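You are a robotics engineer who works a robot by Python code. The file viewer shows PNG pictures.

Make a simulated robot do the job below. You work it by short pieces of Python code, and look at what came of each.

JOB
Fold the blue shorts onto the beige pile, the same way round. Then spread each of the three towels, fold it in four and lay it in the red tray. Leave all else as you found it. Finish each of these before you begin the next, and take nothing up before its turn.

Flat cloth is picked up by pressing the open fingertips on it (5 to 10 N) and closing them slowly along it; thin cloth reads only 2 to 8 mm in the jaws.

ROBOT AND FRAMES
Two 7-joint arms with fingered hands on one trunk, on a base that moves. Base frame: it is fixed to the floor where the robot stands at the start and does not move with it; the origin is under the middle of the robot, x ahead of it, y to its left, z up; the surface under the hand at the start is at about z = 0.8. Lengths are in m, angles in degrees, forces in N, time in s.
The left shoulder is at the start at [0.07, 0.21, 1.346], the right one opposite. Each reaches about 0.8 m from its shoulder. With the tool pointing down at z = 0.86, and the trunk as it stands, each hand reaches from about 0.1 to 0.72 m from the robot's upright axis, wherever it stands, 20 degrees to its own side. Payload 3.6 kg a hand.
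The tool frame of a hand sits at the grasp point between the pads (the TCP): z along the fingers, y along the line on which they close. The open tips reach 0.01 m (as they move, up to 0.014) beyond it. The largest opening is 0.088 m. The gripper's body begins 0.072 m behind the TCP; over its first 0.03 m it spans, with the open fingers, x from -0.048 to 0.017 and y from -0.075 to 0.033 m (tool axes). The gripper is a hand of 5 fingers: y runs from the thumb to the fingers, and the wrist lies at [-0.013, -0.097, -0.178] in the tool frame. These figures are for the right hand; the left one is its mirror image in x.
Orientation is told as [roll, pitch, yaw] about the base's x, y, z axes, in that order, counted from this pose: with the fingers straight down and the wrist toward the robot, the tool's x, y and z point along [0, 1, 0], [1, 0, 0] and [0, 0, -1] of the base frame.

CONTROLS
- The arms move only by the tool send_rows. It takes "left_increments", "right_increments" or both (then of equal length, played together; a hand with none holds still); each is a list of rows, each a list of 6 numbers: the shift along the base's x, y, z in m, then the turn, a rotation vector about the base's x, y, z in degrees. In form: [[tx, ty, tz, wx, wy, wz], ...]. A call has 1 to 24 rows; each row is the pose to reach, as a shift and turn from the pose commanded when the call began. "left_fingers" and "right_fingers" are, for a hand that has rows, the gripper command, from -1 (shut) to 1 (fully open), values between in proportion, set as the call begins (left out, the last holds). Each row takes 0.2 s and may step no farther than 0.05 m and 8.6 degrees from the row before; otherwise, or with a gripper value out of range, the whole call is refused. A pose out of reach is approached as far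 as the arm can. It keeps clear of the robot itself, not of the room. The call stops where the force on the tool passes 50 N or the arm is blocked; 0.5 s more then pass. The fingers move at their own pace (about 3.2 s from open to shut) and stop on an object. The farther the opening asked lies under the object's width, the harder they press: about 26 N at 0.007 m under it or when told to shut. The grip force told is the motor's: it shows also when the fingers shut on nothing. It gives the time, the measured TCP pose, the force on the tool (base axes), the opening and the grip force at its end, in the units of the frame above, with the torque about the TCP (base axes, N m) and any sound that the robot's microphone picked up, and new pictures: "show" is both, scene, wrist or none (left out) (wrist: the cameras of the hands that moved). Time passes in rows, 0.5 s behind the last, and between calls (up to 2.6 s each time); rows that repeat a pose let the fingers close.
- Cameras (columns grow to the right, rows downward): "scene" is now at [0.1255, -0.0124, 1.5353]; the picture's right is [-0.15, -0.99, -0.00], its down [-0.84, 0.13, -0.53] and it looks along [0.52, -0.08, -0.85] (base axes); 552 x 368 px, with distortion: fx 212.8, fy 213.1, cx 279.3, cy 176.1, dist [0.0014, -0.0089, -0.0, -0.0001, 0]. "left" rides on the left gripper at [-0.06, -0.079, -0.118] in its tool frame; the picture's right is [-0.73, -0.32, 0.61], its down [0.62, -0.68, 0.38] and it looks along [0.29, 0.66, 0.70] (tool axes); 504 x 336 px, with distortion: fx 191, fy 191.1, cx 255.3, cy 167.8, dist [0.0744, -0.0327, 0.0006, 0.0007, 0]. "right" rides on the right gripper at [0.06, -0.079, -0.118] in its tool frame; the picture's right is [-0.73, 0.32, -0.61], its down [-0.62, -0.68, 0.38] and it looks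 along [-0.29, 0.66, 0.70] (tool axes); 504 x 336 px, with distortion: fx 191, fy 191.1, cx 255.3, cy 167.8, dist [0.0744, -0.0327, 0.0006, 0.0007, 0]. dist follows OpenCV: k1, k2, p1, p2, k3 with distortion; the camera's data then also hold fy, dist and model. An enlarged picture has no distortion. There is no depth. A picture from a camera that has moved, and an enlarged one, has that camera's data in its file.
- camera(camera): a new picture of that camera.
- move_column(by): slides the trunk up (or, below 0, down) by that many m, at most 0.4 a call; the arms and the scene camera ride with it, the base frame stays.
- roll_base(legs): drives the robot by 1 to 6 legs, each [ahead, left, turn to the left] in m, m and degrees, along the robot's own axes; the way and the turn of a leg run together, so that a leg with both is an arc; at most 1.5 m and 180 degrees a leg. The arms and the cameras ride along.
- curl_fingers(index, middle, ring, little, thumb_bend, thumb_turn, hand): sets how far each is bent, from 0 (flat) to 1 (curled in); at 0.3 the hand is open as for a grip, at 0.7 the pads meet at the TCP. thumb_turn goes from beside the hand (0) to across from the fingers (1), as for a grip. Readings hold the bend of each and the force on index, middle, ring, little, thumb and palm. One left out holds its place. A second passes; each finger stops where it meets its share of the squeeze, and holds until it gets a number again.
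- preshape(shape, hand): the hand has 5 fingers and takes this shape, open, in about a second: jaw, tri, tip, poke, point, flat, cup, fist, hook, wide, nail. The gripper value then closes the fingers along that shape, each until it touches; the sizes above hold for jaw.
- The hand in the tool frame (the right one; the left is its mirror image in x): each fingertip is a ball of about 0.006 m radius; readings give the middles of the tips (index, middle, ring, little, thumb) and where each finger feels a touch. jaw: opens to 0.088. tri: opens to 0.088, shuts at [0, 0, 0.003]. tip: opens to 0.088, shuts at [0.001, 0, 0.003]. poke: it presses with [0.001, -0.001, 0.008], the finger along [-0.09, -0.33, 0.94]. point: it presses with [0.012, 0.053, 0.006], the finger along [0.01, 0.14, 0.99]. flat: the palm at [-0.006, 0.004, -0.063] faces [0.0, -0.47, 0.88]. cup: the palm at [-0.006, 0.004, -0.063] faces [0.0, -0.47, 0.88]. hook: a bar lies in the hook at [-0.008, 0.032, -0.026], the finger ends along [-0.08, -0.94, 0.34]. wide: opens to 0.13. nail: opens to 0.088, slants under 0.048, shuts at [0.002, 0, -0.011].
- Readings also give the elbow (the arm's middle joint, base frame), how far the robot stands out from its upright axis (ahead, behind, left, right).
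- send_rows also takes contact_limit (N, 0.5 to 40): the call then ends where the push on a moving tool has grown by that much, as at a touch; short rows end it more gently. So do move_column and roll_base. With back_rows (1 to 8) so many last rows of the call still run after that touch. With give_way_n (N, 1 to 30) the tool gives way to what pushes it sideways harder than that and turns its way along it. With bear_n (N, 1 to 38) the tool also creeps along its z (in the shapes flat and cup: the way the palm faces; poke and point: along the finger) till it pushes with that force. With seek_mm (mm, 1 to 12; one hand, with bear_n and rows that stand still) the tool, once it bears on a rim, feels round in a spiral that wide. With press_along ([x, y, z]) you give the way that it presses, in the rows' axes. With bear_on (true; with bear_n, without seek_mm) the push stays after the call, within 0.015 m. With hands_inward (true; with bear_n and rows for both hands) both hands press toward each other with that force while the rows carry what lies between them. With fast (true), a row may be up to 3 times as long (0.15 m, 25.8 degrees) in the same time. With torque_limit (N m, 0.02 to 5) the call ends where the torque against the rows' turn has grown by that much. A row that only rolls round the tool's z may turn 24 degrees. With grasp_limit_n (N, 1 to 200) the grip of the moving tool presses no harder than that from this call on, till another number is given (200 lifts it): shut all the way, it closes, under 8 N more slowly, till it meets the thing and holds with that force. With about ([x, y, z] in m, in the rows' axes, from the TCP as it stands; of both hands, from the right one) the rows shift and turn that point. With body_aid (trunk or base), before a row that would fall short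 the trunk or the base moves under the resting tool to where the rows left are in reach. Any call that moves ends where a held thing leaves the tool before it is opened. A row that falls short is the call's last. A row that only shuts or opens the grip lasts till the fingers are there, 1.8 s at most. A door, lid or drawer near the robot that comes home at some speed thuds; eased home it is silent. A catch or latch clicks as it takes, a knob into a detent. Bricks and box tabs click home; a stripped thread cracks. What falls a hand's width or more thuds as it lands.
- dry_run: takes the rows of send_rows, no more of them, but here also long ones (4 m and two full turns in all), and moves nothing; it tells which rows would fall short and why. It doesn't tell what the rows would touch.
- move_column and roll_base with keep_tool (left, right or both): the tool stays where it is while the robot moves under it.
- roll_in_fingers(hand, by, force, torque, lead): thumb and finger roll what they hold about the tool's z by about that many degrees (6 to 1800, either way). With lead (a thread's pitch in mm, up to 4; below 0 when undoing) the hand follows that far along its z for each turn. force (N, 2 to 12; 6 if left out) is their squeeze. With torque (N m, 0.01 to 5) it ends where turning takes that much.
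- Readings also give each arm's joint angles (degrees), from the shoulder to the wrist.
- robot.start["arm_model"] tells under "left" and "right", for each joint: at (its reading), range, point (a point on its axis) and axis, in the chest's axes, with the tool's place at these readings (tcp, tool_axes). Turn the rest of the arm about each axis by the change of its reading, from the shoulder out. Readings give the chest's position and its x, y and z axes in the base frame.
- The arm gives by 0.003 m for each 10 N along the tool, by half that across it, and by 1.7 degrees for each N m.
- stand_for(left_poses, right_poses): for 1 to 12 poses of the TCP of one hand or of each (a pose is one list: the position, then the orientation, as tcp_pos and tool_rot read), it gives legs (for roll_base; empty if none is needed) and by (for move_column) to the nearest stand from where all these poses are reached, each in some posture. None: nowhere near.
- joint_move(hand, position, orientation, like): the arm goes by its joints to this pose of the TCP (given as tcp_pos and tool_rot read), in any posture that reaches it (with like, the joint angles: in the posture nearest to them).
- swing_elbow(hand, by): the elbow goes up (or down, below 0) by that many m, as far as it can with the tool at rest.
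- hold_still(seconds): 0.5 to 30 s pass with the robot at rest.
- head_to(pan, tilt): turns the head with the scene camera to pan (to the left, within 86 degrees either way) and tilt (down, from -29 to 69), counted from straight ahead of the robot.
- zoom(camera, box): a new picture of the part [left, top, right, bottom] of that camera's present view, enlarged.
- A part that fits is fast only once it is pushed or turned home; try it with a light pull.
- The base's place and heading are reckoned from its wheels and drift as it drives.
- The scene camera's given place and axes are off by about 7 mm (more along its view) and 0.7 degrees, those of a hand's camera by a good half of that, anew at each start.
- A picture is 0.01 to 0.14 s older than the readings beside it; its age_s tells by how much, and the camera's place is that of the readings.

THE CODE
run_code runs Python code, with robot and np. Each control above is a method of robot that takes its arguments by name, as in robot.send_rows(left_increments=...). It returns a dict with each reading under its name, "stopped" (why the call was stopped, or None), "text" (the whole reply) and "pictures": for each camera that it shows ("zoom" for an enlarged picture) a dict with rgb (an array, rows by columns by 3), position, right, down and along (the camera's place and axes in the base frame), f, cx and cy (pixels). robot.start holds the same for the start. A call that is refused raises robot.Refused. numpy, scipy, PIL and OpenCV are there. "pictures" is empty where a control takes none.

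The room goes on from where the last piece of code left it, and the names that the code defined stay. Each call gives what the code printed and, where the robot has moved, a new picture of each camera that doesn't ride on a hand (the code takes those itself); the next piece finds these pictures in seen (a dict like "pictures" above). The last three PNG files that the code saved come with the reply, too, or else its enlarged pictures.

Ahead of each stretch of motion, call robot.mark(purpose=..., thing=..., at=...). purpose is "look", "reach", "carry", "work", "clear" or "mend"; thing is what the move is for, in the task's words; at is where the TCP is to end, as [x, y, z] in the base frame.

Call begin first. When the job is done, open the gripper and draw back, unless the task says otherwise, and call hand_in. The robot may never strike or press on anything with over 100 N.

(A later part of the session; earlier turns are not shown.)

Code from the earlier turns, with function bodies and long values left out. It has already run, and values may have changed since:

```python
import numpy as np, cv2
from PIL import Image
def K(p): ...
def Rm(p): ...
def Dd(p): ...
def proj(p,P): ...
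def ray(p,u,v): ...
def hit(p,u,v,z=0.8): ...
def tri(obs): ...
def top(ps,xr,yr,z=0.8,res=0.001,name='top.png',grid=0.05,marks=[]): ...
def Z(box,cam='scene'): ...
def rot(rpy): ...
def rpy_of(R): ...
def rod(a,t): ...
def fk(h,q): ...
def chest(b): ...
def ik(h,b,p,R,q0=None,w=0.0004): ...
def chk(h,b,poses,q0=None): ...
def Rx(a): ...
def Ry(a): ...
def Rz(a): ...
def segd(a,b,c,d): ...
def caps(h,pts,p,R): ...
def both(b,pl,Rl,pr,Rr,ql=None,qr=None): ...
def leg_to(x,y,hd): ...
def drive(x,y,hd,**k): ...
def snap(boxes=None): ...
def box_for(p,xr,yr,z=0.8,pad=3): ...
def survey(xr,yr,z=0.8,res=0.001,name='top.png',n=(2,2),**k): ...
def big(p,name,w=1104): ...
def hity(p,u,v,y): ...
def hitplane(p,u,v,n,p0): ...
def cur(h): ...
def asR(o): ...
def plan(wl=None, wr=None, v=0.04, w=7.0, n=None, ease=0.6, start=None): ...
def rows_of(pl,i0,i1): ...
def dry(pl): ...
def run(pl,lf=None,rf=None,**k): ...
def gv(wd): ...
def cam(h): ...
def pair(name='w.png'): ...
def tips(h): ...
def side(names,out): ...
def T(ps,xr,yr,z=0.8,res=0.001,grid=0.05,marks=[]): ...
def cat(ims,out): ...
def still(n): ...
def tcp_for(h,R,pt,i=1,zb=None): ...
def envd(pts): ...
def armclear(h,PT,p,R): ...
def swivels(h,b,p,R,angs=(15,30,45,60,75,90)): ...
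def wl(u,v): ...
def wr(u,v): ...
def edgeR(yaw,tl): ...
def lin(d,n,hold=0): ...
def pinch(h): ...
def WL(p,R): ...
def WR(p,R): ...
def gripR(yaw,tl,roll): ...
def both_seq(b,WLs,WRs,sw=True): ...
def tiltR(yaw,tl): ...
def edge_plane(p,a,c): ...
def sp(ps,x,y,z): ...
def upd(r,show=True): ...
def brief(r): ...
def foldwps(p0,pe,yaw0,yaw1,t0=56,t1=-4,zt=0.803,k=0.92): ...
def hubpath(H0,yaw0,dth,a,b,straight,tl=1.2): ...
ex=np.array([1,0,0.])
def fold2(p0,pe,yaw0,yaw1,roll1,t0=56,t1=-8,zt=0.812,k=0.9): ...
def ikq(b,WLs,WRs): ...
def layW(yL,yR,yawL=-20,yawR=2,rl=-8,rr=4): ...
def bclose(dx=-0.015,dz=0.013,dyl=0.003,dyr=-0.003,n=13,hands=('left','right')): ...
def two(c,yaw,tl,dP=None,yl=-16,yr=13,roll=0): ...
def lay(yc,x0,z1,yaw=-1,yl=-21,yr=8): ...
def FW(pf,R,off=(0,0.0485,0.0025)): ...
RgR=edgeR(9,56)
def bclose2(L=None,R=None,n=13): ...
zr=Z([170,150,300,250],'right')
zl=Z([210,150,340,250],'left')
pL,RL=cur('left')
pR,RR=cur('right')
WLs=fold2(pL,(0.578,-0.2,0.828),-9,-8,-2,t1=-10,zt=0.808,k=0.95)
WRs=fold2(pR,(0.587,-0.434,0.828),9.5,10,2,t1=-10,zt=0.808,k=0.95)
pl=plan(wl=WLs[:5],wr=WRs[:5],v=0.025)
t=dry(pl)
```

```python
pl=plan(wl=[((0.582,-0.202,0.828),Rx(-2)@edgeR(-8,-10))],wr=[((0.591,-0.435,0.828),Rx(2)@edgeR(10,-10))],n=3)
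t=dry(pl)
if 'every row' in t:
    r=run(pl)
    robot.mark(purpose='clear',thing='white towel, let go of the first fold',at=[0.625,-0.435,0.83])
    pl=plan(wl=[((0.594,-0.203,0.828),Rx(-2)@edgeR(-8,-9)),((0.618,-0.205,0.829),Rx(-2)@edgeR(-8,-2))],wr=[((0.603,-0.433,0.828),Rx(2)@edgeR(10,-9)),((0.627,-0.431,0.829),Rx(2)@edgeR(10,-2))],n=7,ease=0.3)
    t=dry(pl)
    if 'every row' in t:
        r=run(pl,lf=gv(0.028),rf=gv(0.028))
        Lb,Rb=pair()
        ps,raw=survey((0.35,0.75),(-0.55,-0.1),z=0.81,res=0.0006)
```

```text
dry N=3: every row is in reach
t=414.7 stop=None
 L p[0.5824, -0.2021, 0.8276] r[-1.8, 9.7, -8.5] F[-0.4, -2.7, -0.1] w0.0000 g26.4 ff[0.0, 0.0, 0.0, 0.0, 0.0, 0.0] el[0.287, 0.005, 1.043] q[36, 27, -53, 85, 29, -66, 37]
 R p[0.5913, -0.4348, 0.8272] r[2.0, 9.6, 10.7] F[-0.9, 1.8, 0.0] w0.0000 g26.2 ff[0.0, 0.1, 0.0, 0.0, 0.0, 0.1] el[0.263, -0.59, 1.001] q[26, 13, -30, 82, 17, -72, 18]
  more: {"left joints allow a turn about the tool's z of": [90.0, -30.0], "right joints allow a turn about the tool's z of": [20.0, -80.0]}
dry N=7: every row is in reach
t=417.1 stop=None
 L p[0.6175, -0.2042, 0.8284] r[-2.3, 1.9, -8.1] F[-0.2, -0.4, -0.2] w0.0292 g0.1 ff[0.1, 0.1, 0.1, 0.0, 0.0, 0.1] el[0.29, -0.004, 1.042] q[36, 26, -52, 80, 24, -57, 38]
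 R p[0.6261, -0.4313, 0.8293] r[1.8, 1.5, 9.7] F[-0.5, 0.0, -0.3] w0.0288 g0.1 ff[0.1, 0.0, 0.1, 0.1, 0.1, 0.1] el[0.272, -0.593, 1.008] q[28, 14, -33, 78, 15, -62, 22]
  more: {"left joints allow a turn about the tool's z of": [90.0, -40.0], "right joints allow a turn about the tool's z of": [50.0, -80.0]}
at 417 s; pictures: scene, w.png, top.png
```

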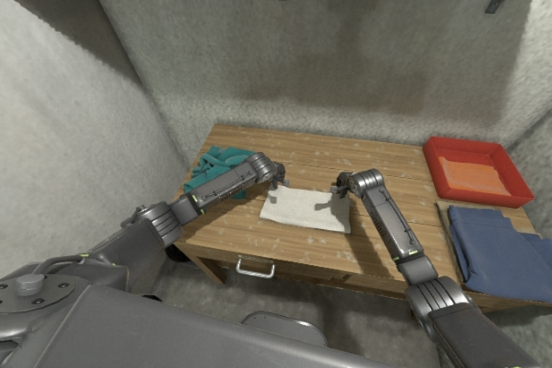

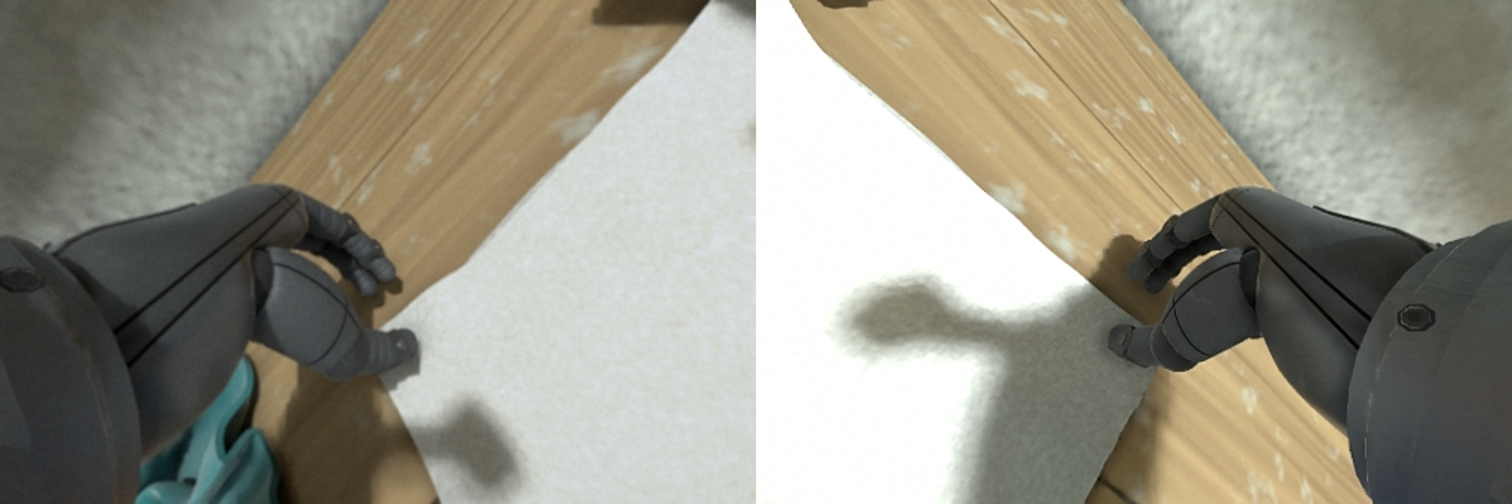

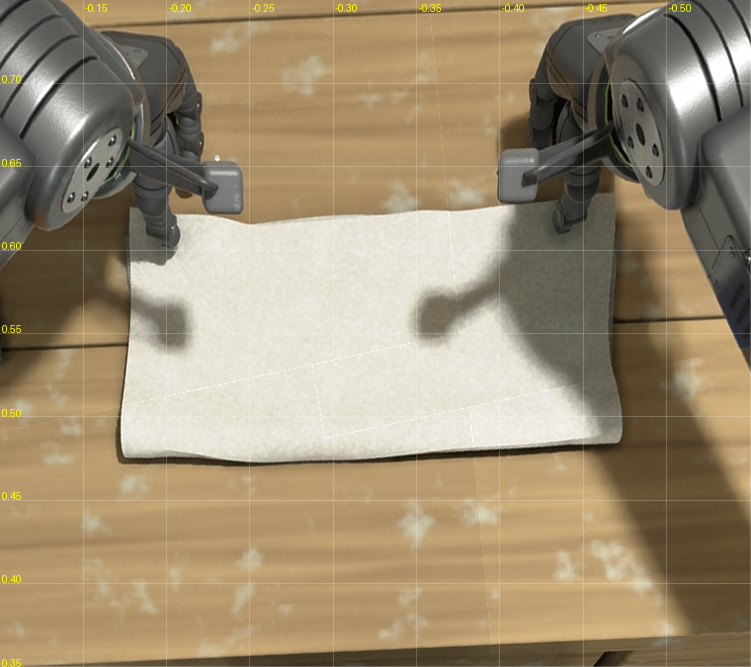

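```python
robot.mark(purpose='reach',thing='white towel, right end (to turn it)',at=[0.556,-0.43,0.815])
H0=(0.556,-0.429,0.824)
pl=plan(wl=[((0.614,-0.21,0.862),edgeR(-8,1)),((0.585,-0.27,0.885),edgeR(-4,2)),((0.562,-0.39,0.872),edgeR(1,1)),(H0,edgeR(2,0))],
        wr=[((0.62,-0.445,0.865),edgeR(10,3)),((0.54,-0.54,0.90),edgeR(10,18)),((0.41,-0.585,0.90),edgeR(12,36)),((0.35,-0.585,0.885),edgeR(14,48))],v=0.035)
rw=rows_of(pl,0,24) ; A_=np.array(rw['left_increments'])[:,:3]+cur('left')[0]; B_=np.array(rw['right_increments'])[:,:3]+cur('right')[0]
print(np.round(np.c_[A_,B_],2))
t=dry(pl)
```

```text
Traceback (most recent call last):
  File "code163", line 6, in <module>
    rw=rows_of(pl,0,24) ; A_=np.array(rw['left_increments'])[:,:3]+cur('left')[0]; B_=np.array(rw['right_increments'])[:,:3]+cur('right')[0]
  File "code12", line 33, in rows_of
    return {h+'_increments':[[float(a) for a in np.r_[P[i]-P[i0],np.degrees(Ro.from_matrix(R[i]@R[i0].T).as_rotvec())]] for i in range(i0+1,i1+1)] for h,(P,R) in pl.items()}
                                                      ~^^^
IndexError: index 14 is out of bounds for axis 0 with size 14
at 417 s; pictures: none, as the robot has not moved
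```

```python
def allrows(pl):
    n=len(list(pl.values())[0][0])-1
    return rows_of(pl,0,n)
print(np.round(np.c_[pl['left'][0],pl['right'][0]],2))
t=dry(pl)
dmin=np.min(np.linalg.norm(np.array(pl['left'][0])-np.array(pl['right'][0]),axis=1)); print(dmin)
if 'every row' in t and dmin>0.2:
    r=run(pl,lf=gv(0.084),rf=gv(0.06))
    Lb,Rb=pair()
```

```text
[[ 0.62 -0.2   0.83  0.63 -0.43  0.83]
 [ 0.62 -0.21  0.84  0.62 -0.44  0.85]
 [ 0.61 -0.21  0.86  0.62 -0.44  0.86]
 [ 0.61 -0.22  0.87  0.61 -0.46  0.88]
 [ 0.6  -0.23  0.88  0.59 -0.49  0.89]
 [ 0.59 -0.25  0.88  0.57 -0.51  0.9 ]
 [ 0.59 -0.27  0.88  0.54 -0.54  0.9 ]
 [ 0.58 -0.3   0.88  0.51 -0.56  0.9 ]
 [ 0.57 -0.33  0.88  0.48 -0.57  0.9 ]
 [ 0.57 -0.36  0.88  0.44 -0.58  0.9 ]
 [ 0.56 -0.39  0.87  0.41 -0.58  0.9 ]
 [ 0.56 -0.41  0.86  0.39 -0.58  0.9 ]
 [ 0.56 -0.42  0.84  0.36 -0.58  0.89]
 [ 0.56 -0.43  0.82  0.35 -0.58  0.88]]
dry N=13: every row is in reach
0.22726455948959576
t=420.9 stop=None
 L p[0.5562, -0.4292, 0.8246] r[0.4, -0.1, 2.2] F[-0.3, -0.1, 0.2] w0.0808 g0.0 ff[0.0, 0.1, 0.0, 0.0, 0.0, 0.0] el[0.313, -0.168, 1.04] q[41, -5, -71, 67, 2, -74, 72]
 R p[0.3497, -0.5859, 0.8847] r[-0.2, -47.9, 14.2] F[-0.5, 1.8, 1.1] w0.0600 g0.0 ff[0.0, 0.0, 0.1, 0.0, 0.0, 0.0] el[-0.099, -0.658, 1.067] q[-53, 22, 8, 120, -7, 19, 26]
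  more: {"left joints allow a turn about the tool's z of": [110.0, -10.0], "right joints allow a turn about the tool's z of": [50.0, -100.0]}
at 421 s; pictures: scene, w.png
```

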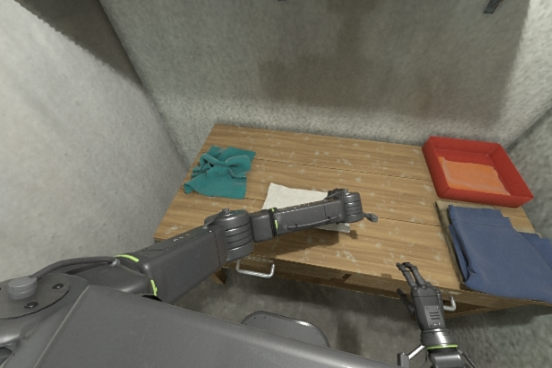

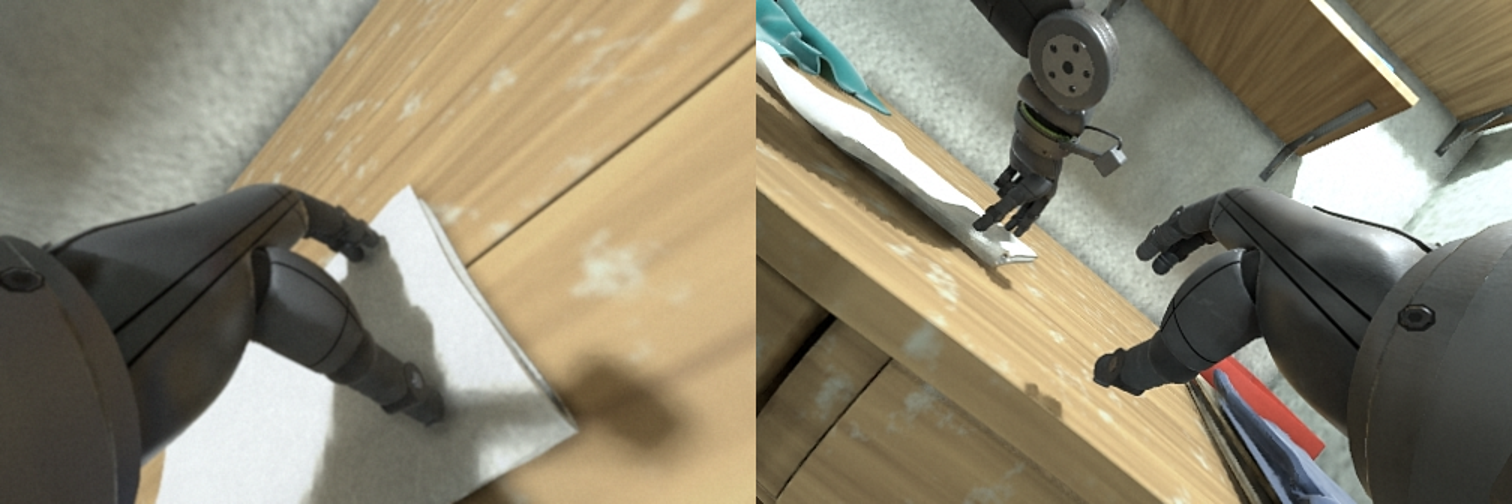

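```python
robot.mark(purpose='work',thing='white towel, turn it a quarter turn',at=[0.42,-0.315,0.815])
p0,R0=cur('left')
HP=hubpath(p0,2.2,92,0.008,0.125,0.0,tl=0)
print(np.round(HP[-1][0],3))
pl=plan(wl=HP[1:-1],v=0.025,w=6.5)
t=dry(pl)
if 'every row' in t:
    rows=still(5)+[list(x) for x in allrows(pl)['left_increments']]
    r=robot.send_rows(left_increments=rows,bear_n=4.5); upd(r)
    Lb,Rb=pair()
    ps,raw=survey((0.3,0.75),(-0.55,-0.1),z=0.81,res=0.0006)
```

```text
[ 0.418 -0.313  0.825]
dry N=17: every row is in reach
t=425.9 stop=None
 L p[0.4177, -0.3131, 0.8146] r[-0.2, -0.2, -89.6] F[0.1, -2.1, 5.3] w0.0828 g0.1 ff[0.1, 0.1, 0.0, 0.0, 0.0, 0.0] el[0.331, 0.033, 1.113] q[58, 34, -100, 99, 75, -34, -28]
 R p[0.3494, -0.5856, 0.8849] r[-0.3, -47.9, 14.3] F[-0.7, 1.8, 1.4] w0.0600 g0.1 ff[0.0, 0.1, 0.0, 0.1, 0.2, 0.0] el[-0.099, -0.658, 1.067] q[-53, 22, 8, 120, -7, 19, 26]
  more: {"left joints allow a turn about the tool's z of": [170.0, -110.0]}
at 426 s; pictures: scene, w.png, top.png
```

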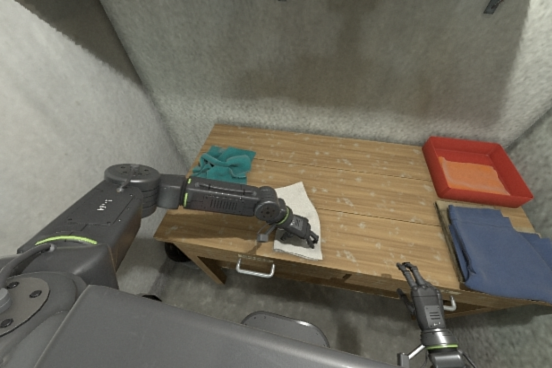

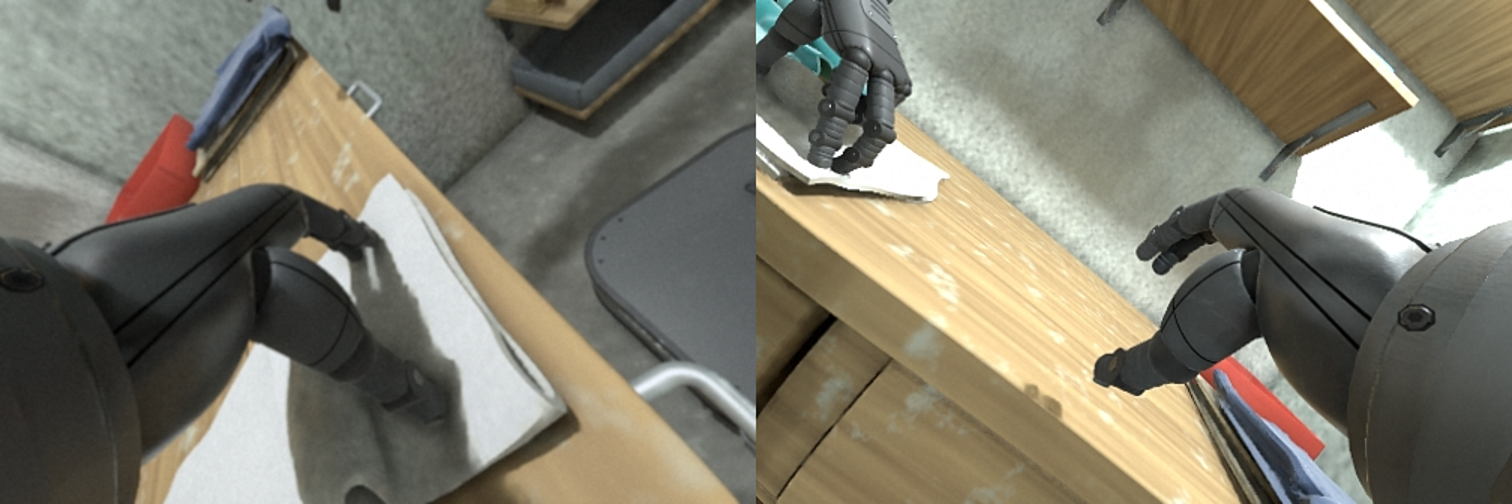

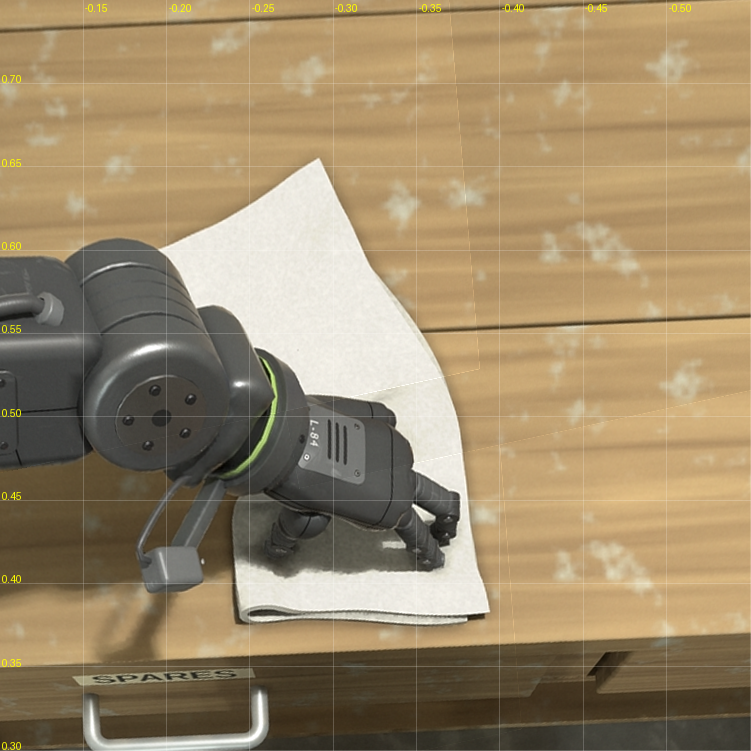

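```python
robot.mark(purpose='work',thing='white towel, draw its end over the table edge',at=[0.367,-0.26,0.815])
p0,R0=cur('left')
pl=plan(wl=[((0.40,-0.275,p0[2]),edgeR(-90,0)),((0.367,-0.262,p0[2]),edgeR(-89,0))],v=0.016)
t=dry(pl)
if 'every row' in t:
    r=run(pl,bear_n=4.5)
    Lb,Rb=pair()
    ps,raw=survey((0.27,0.72),(-0.5,-0.05),z=0.81,res=0.0006)
```

```text
dry N=6: every row is in reach
t=427.6 stop=None
 L p[0.3672, -0.2614, 0.8148] r[0.4, -0.3, -89.5] F[1.6, 0.7, 5.2] w0.0776 g0.0 ff[0.0, 0.0, 0.0, 0.0, 0.1, 0.0] el[0.291, 0.085, 1.12] q[54, 46, -101, 111, 66, -32, -24]
 R p[0.3495, -0.5851, 0.8851] r[-0.3, -47.9, 14.3] F[-0.5, 2.2, 1.3] w0.0600 g0.0 ff[0.1, 0.0, 0.0, 0.0, 0.0, 0.0] el[-0.099, -0.658, 1.067] q[-53, 22, 8, 120, -7, 19, 26]
  more: {"left joints allow a turn about the tool's z of": [210.0, -120.0]}
at 428 s; pictures: scene, w.png, top.png
```

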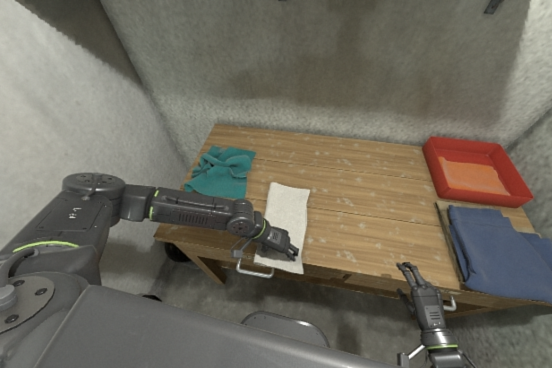

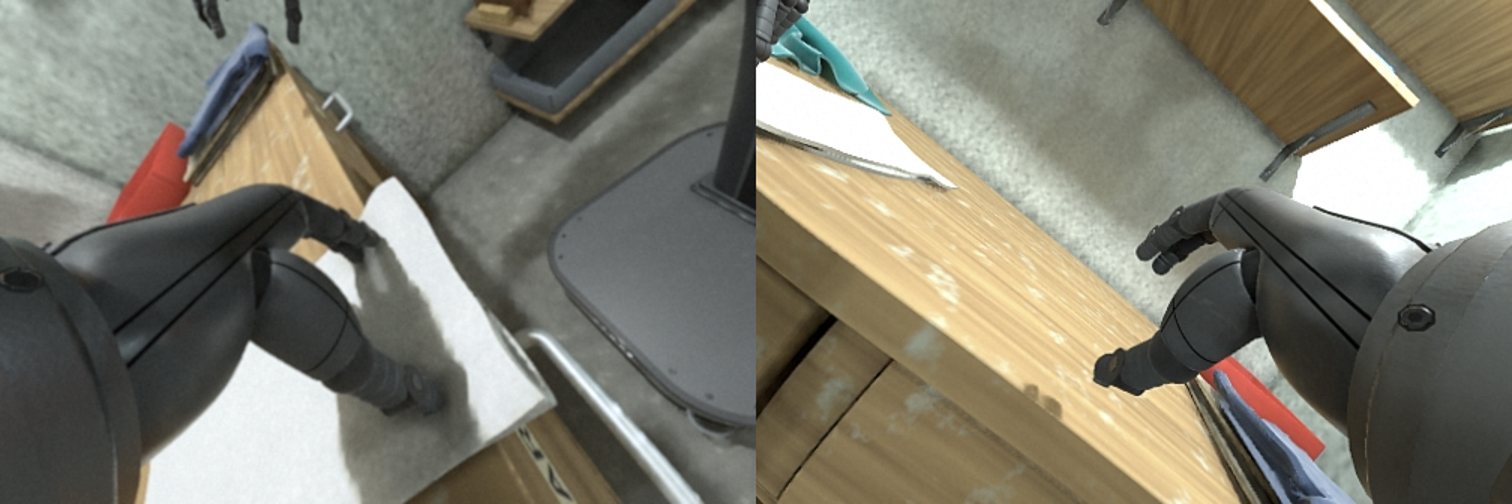

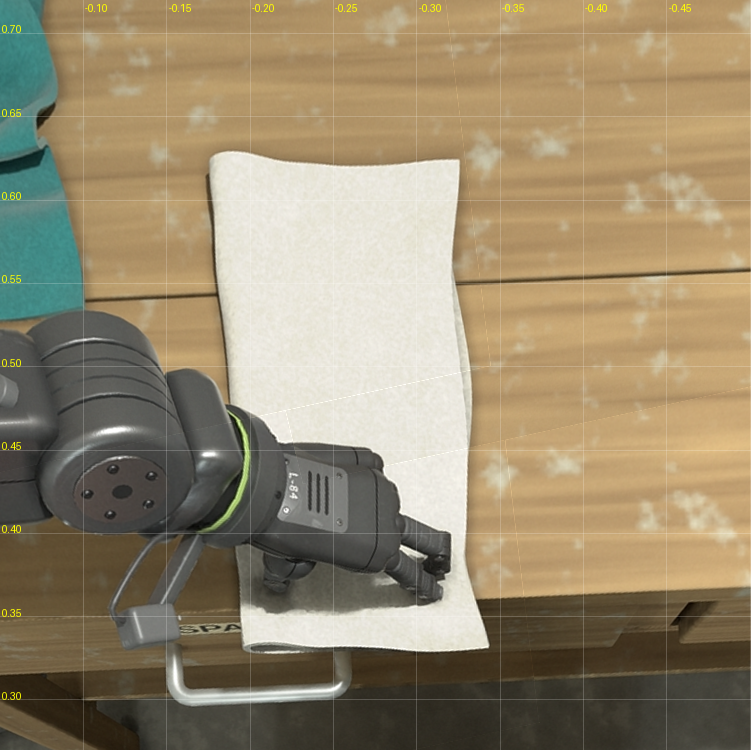

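```python
def TW(pt,R,w):
    return (np.array(pt,float)-R@np.array([0,-(w/2+0.006),0.003]),R)
for yl,yr in [(-16,28),(-20,24)]:
    RgL=edgeR(yl,56); RgR=edgeR(yr,56)
    A0=TW((0.341,-0.213,0.768),RgL,0.058); B0=TW((0.346,-0.314,0.766),RgR,0.06)
    A1=TW((0.338,-0.213,0.807),RgL,0.0); B1=TW((0.343,-0.314,0.805),RgR,0.0)
    WLs=fold2(A1[0],(0.588,-0.2,0.84),yl,yl,-10,t1=-8); WRs=fold2(B1[0],(0.59,-0.301,0.837),yr,yr-2,10,t1=-8)
    print(np.round(A0[0],3),np.round(B0[0],3))
    both_seq((0.036,-0.326,0.1,1.262),[A0,A1]+WLs,[B0,B1]+WRs,sw=False)
```

```text
[ 0.357 -0.218  0.799] [ 0.362 -0.306  0.798]
L 0.000 0.0 [ -2  41 -76  94  76  67 -49] [0.1  0.06 1.01] | R 0.000 0.0 [-31  -3 -20  88 -23  33   7] [-0.03 -0.51  0.99] clear 0.018
L 0.000 0.0 [ -4  44 -77  99  76  68 -51] [0.09 0.07 1.02] | R 0.000 0.0 [-35  -1 -20  93 -23  32   8] [-0.05 -0.52  1.  ] clear 0.030
L 0.000 0.0 [ -1  50 -74 114  94  58 -62] [0.11 0.1  1.04] | R 0.000 0.0 [-33   3 -26 107 -22   8  12] [-0.04 -0.54  0.99] clear 0.031
L 0.000 0.0 [ 13  57 -74 128 134  53 -83] [0.16 0.12 1.08] | R 0.000 0.0 [-21   8 -32 120  -9 -28  11] [ 0.02 -0.57  0.97] clear 0.031
L 0.002 1.8 [  94   46 -145  130  162   57  -49] [0.33 0.09 1.25] | R 0.000 0.0 [ -3   5 -30 121   4 -60   9] [ 0.12 -0.55  0.95] clear 0.031
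L 0.010 9.2 [  95   41 -145  113  162   32  -41] [0.35 0.07 1.26] | R 0.000 0.0 [ 11   1 -28 105  11 -71   7] [ 0.19 -0.53  0.97] clear 0.031
L 0.010 9.3 [  93   33 -145   94  162   15  -33] [0.37 0.03 1.25] | R 0.000 0.0 [ 20  -2 -27  87  14 -69   4] [ 0.24 -0.51  0.98] clear 0.031
L 0.008 7.9 [  90   27 -145   81  162    5  -28] [0.39 0.   1.24] | R 0.000 0.0 [ 27  -4 -26  72  16 -65   2] [ 0.27 -0.5   1.  ] clear 0.031
[ 0.357 -0.219  0.799] [ 0.362 -0.307  0.798]
L 0.000 0.0 [  0  43 -79  94  75  65 -46] [0.11 0.07 1.02] | R 0.000 0.0 [-33  -7 -18  87 -22  34   4] [-0.03 -0.49  0.99] clear 0.018
L 0.000 0.0 [ -2  46 -79  99  75  66 -48] [0.1  0.08 1.03] | R 0.000 0.0 [-37  -5 -19  93 -22  33   4] [-0.05 -0.5   1.  ] clear 0.030
L 0.000 0.0 [  1  52 -76 113  92  56 -59] [0.12 0.11 1.05] | R 0.000 0.0 [-36  -2 -24 107 -22   9   8] [-0.05 -0.52  1.  ] clear 0.031
L 0.000 0.0 [ 16  59 -77 128 133  49 -80] [0.16 0.13 1.09] | R 0.000 0.0 [-25   1 -29 120 -11 -28   6] [ 0.   -0.53  0.97] clear 0.031
L 0.000 0.2 [  95   46 -145  130  162   53  -52] [0.33 0.09 1.26] | R 0.000 0.0 [ -7  -3 -27 121  -1 -61   4] [ 0.1  -0.51  0.96] clear 0.031
L 0.008 7.7 [  96   41 -145  112  162   29  -44] [0.35 0.07 1.26] | R 0.000 0.0 [  7  -7 -23 105   4 -73   4] [ 0.17 -0.49  0.97] clear 0.031
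L 0.008 7.7 [  93   33 -145   94  162   13  -36] [0.37 0.03 1.25] | R 0.000 0.0 [ 17  -8 -21  87   7 -71   2] [ 0.22 -0.48  0.98] clear 0.031
L 0.007 6.4 [  90   26 -145   81  162    3  -31] [0.39 0.   1.24] | R 0.000 0.0 [ 24 -10 -19  73   9 -66   1] [ 0.26 -0.48  1.  ] clear 0.031
at 428 s; pictures: none, as the robot has not moved
```

```python
robot.mark(purpose='reach',thing='white towel, near corners for the second fold',at=[0.362,-0.306,0.798])
RgL=edgeR(-17,56); RgR=edgeR(27,56)
pl=plan(wl=[((0.364,-0.258,0.848),edgeR(-83,3)),((0.33,-0.225,0.875),edgeR(-50,28)),((0.305,-0.203,0.845),edgeR(-24,50)),((0.308,-0.203,0.80),RgL)],
        wr=[((0.34,-0.56,0.875),edgeR(15,50)),((0.32,-0.48,0.85),edgeR(19,53)),((0.31,-0.39,0.82),edgeR(24,56)),((0.318,-0.33,0.798),RgR)],v=0.04)
t=dry(pl)
if 'every row' in t:
    r=run(pl,lf=gv(0.058),rf=gv(0.06))
    Lb,Rb=pair()
    ps,raw=survey((0.27,0.72),(-0.5,-0.05),z=0.81,res=0.0006)
```

```text
dry N=16: every row is in reach
t=432.6 stop=None
 L p[0.3085, -0.2028, 0.7973] r[-0.8, -55.7, -16.6] F[2.2, 0.1, -1.1] w0.0600 g0.0 ff[0.1, 0.0, 0.0, 0.1, 0.0, 0.0] el[-0.087, -0.097, 1.021] q[-44, 4, -7, 96, -14, 42, 10]
 R p[0.3185, -0.3299, 0.7977] r[0.1, -56.3, 26.9] F[-0.9, 2.2, 0.6] w0.0600 g0.0 ff[0.1, 0.0, 0.0, 0.1, 0.0, 0.1] el[-0.059, -0.531, 1.002] q[-38, 1, -20, 92, -18, 37, 4]
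  more: {"left joints allow a turn about the tool's z of": [90.0, -30.0], "right joints allow a turn about the tool's z of": [10.0, -80.0]}
at 433 s; pictures: scene, w.png, top.png
```

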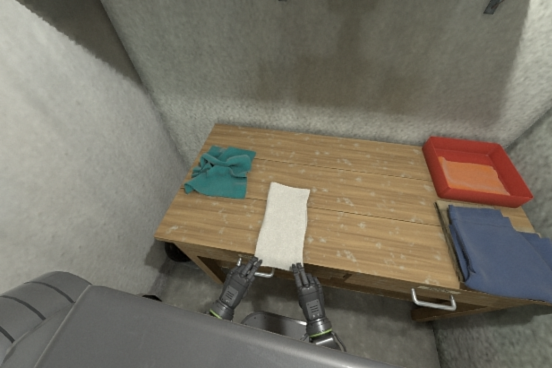

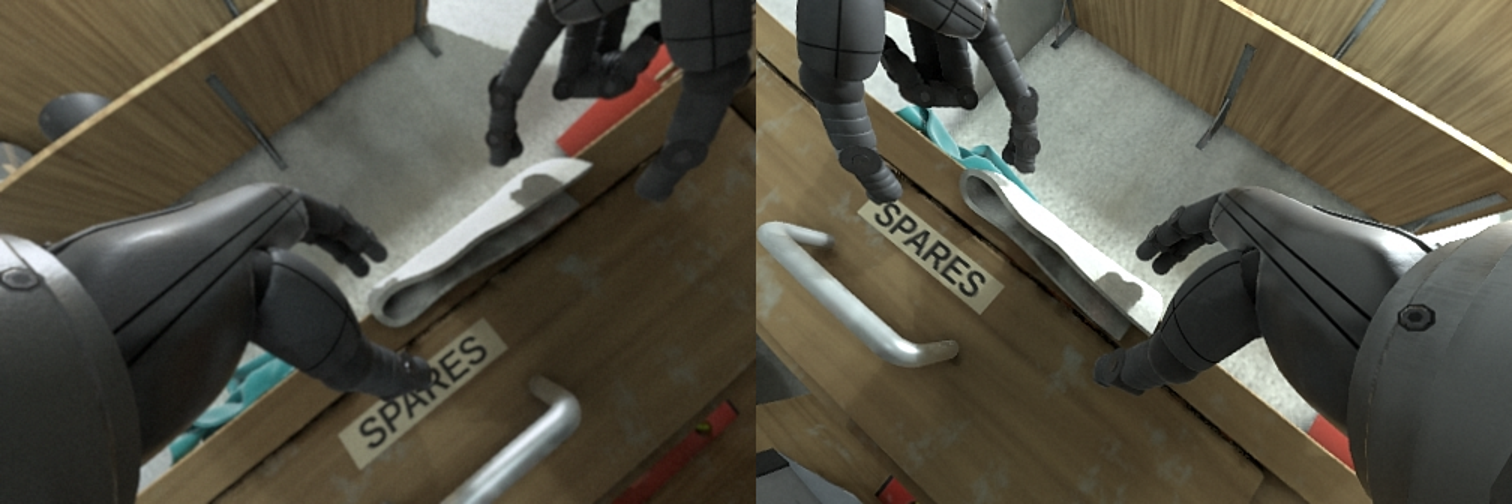

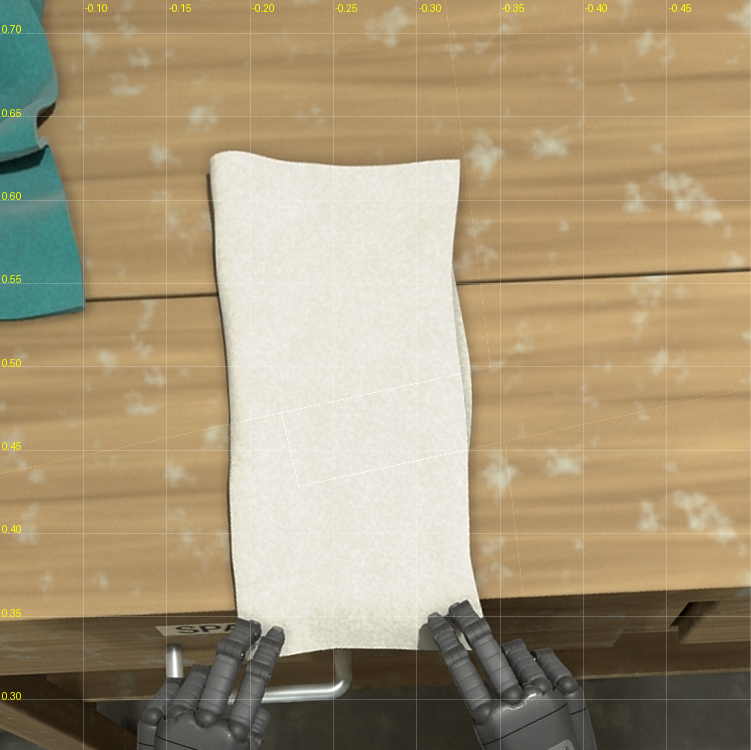

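```python
print('low corner',tri([wl(580,207),wr(1121,343)]))
print('crease end',tri([wl(385,305),wr(980,192)]))
for nm,p,(u,v) in [('L low',Lb,(500,262)),('R low',Rb,(1065-756,293)),('L crease bottom',Lb,(395,327))]:
    print(nm,[np.round(hitplane(p,u/1.5,v/1.5,ex,np.array([x,0,0])),4).tolist() for x in (0.325,0.335)])
```

```text
low corner [ 0.3478 -0.3348  0.7751]
crease end [ 0.3451 -0.1979  0.7974]
L low [[0.325, -0.2674, 0.7793], [0.335, -0.2704, 0.7781]]
R low [[0.325, -0.2945, 0.7803], [0.335, -0.2915, 0.7792]]
L crease bottom [[0.325, -0.1971, 0.786], [0.335, -0.1959, 0.7852]]
at 433 s; pictures: none, as the robot has not moved
```

```python
A0=TW((0.342,-0.212,0.767),RgL,0.066); B0=TW((0.347,-0.314,0.757),RgR,0.07)
A1=TW((0.337,-0.213,0.808),RgL,0.0); B1=TW((0.342,-0.314,0.806),RgR,0.0)
pl=plan(wl=[(A0[0]+[-0.03,0.009,0],RgL),A0],wr=[(B0[0]+[-0.03,-0.014,0],RgR),B0],n=5)
t=dry(pl)
if 'every row' in t:
    r=run(pl,lf=gv(0.066),rf=gv(0.07))
    Lb,Rb=pair()
    print(np.round(A1[0]-A0[0],3),np.round(B1[0]-B0[0],3))
```

```text
dry N=5: every row is in reach
t=433.9 stop=None
 L p[0.3604, -0.2178, 0.8011] r[0.3, -55.9, -17.0] F[2.3, 0.6, -1.3] w0.0680 g0.1 ff[0.1, 0.0, 0.0, 0.0, 0.0, 0.0] el[-0.055, -0.098, 1.0] q[-37, 4, -10, 95, -11, 35, 7]
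 R p[0.3658, -0.3043, 0.7923] r[0.3, -55.8, 26.8] F[-1.6, 1.9, 1.5] w0.0700 g0.2 ff[0.0, 0.0, 0.0, 0.0, 0.0, 0.0] el[-0.019, -0.519, 0.982] q[-29, -1, -22, 86, -15, 33, 1]
  more: {"left joints allow a turn about the tool's z of": [90.0, -30.0], "right joints allow a turn about the tool's z of": [10.0, -220.0]}
[-0.023  0.004  0.014] [-0.022 -0.009  0.02 ]
at 434 s; pictures: scene, w.png
```

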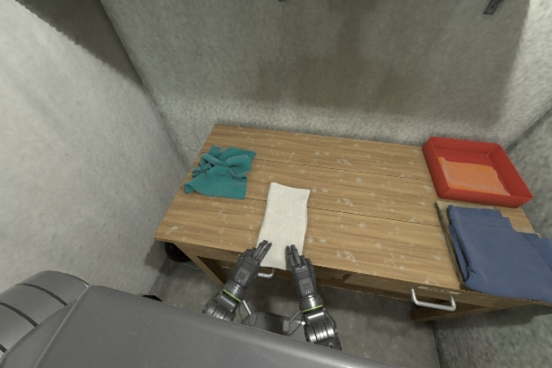

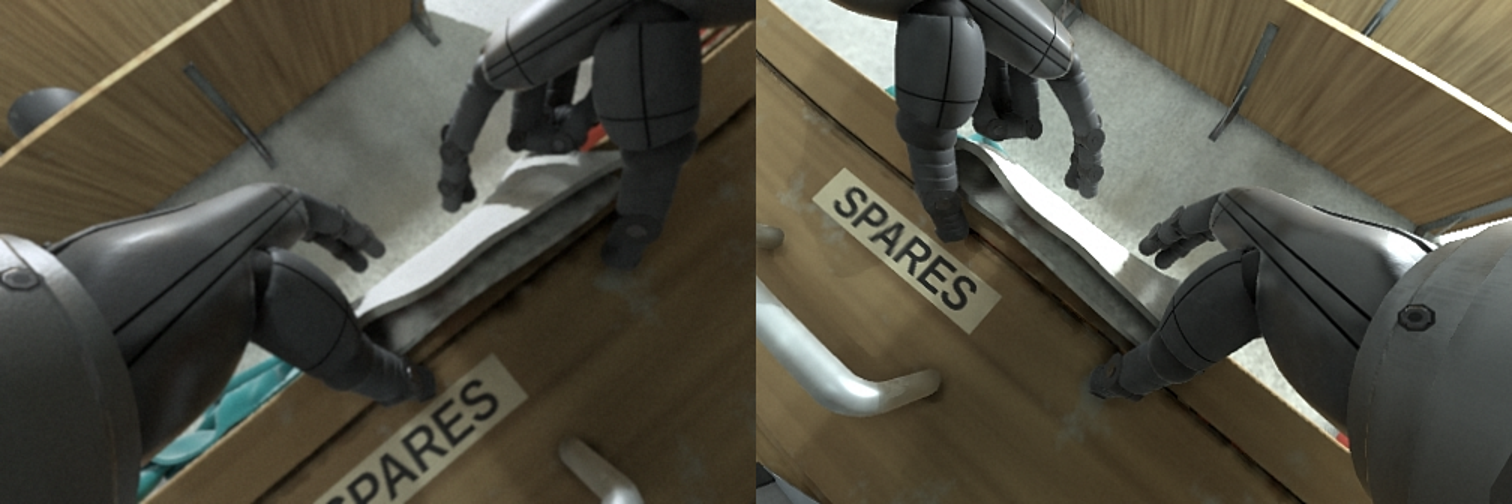

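```python
r=bclose2(L=(-0.021,0.004,0.014,12),R=(-0.020,-0.008,0.02,13))
Lb,Rb=pair()
zl=Z([230,60,440,240],'left'); big(zl,'z2.png',1104)
ps,raw=survey((0.27,0.72),(-0.5,-0.05),z=0.81,res=0.0007)
```

```text
t=437.1 stop=None
 L p[0.3391, -0.2136, 0.8152] r[0.3, -55.9, -17.0] F[2.5, -1.0, -1.4] w0.0000 g25.9 ff[0.0, 0.0, 0.1, 0.1, 0.1, 0.1] el[-0.075, -0.093, 1.014] q[-42, 5, -10, 100, -11, 35, 6]
 R p[0.345, -0.3122, 0.8128] r[0.3, -55.9, 26.8] F[-0.9, 3.2, 2.6] w0.0000 g25.9 ff[0.1, 0.1, 0.0, 0.0, 0.0, 0.0] el[-0.044, -0.529, 0.994] q[-34, 1, -23, 94, -15, 31, 1]
  more: {"left joints allow a turn about the tool's z of": [90.0, -30.0], "right joints allow a turn about the tool's z of": [10.0, -210.0]}
at 437 s; pictures: scene, w.png, z2.png, top.png
```

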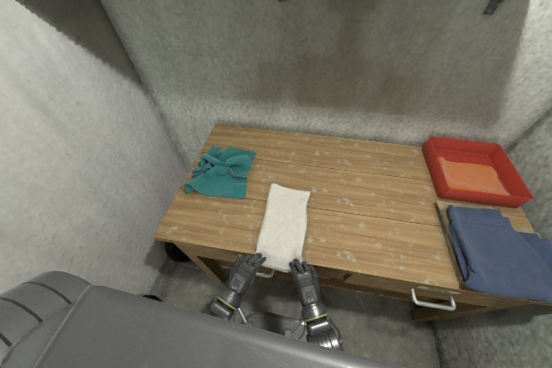

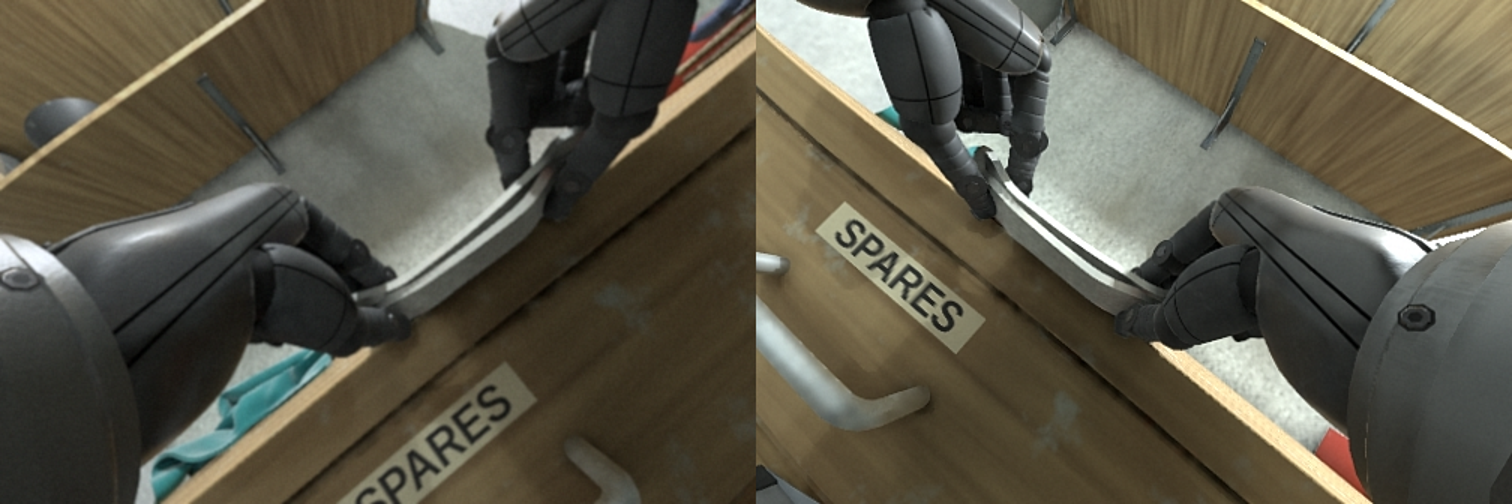

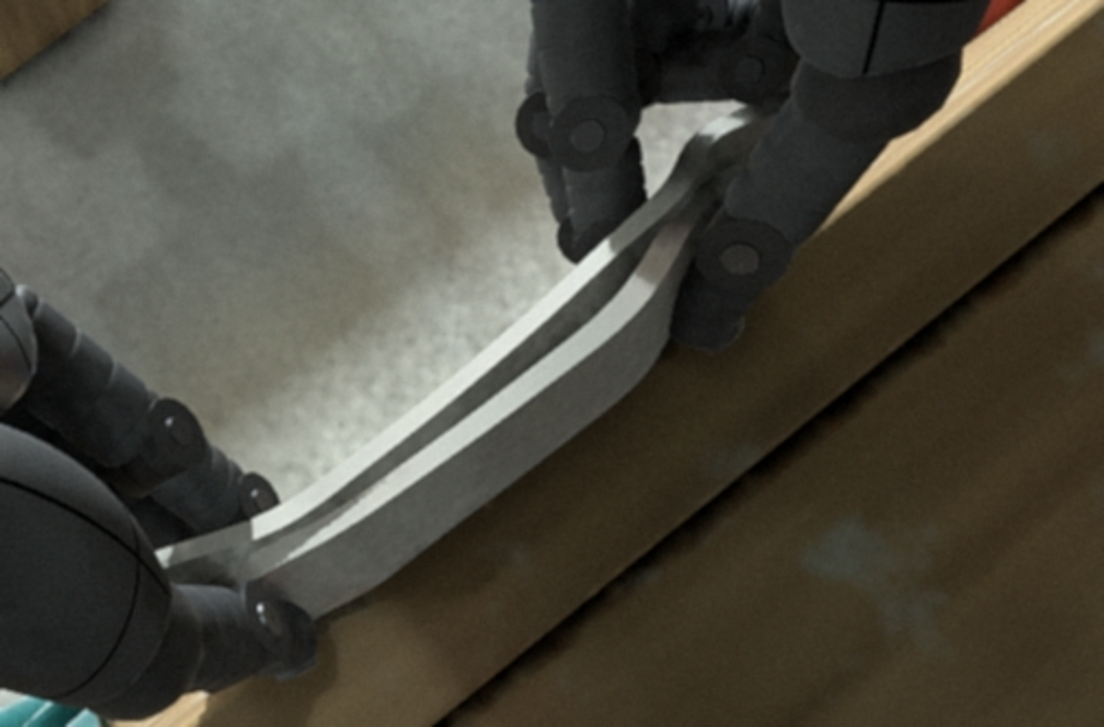

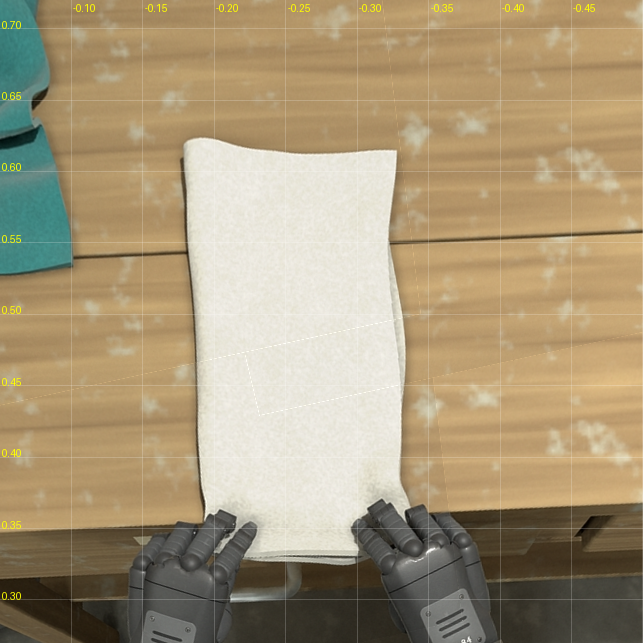

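```python
robot.mark(purpose='work',thing='white towel, second fold',at=[0.581,-0.298,0.837])
pL,RL=cur('left'); pR,RR=cur('right')
WLs=fold2(pL,(0.578,-0.2,0.841),-17,-17,-10,t1=-8); WRs=fold2(pR,(0.581,-0.297,0.837),27,24,10,t1=-8)
both_seq((0.036,-0.326,0.1,1.262),[(pL,RL)]+WLs,[(pR,RR)]+WRs,sw=False)
pl=plan(wl=WLs,wr=WRs,v=0.025); t=dry(pl)
pl=plan(wl=WLs[:5],wr=WRs[:5],v=0.025)
if 'every row' in t:
    r=run(pl)
    Lb,Rb=pair()
    ps,raw=survey((0.35,0.75),(-0.5,-0.05),z=0.81,res=0.0006)
```

```text
L 0.000 0.0 [-42   6 -10 100 -11  35   7] [-0.08 -0.09  1.01] | R 0.000 0.0 [-35   0 -23  94 -15  31   1] [-0.04 -0.53  0.99] clear 0.029
L 0.000 0.0 [-41  10 -12 113  -9  13  11] [-0.07 -0.07  1.02] | R 0.000 0.0 [-33   2 -26 107 -14   8   4] [-0.04 -0.54  0.99] clear 0.029
L 0.000 0.0 [-32  18 -14 128   1 -24  13] [-0.02 -0.03  1.  ] | R 0.000 0.0 [-24   3 -29 119  -7 -27   4] [ 0.01 -0.54  0.97] clear 0.028
L 0.000 0.0 [-11  23 -15 131  16 -57  16] [ 0.08 -0.01  0.98] | R 0.000 0.0 [ -7  -2 -27 121   2 -60   3] [ 0.1  -0.52  0.96] clear 0.028
L 0.000 0.0 [  5  21 -18 116  24 -70  13] [ 0.16 -0.02  0.98] | R 0.000 0.0 [  7  -5 -24 106   6 -72   3] [ 0.17 -0.5   0.96] clear 0.028
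L 0.000 0.0 [ 14  18 -20  99  27 -70   8] [ 0.21 -0.03  0.98] | R 0.000 0.0 [ 17  -7 -22  88   8 -71   1] [ 0.22 -0.49  0.98] clear 0.027
L 0.000 0.0 [ 20  16 -21  87  29 -69   5] [ 0.24 -0.05  0.99] | R 0.000 0.0 [ 23  -9 -21  75  10 -67   0] [ 0.25 -0.48  1.  ] clear 0.027
dry N=15: every row is in reach
t=440.5 stop=None
 L p[0.5497, -0.2026, 0.8614] r[-10.0, 2.0, -17.5] F[-0.4, -5.8, -0.8] w0.0000 g26.3 ff[0.0, 0.0, 0.1, 0.0, 0.1, 0.0] el[0.211, -0.014, 0.991] q[16, 22, -25, 100, 29, -68, 13]
 R p[0.5534, -0.298, 0.8605] r[9.3, 0.6, 24.7] F[-0.7, 5.4, -0.5] w0.0000 g25.5 ff[0.1, 0.0, 0.0, 0.0, 0.0, 0.0] el[0.275, -0.58, 1.007] q[30, 12, -48, 89, 23, -64, 27]
  more: {"left joints allow a turn about the tool's z of": [100.0, -30.0], "right joints allow a turn about the tool's z of": [30.0, -100.0]}
at 440 s; pictures: scene, w.png, top.png
```

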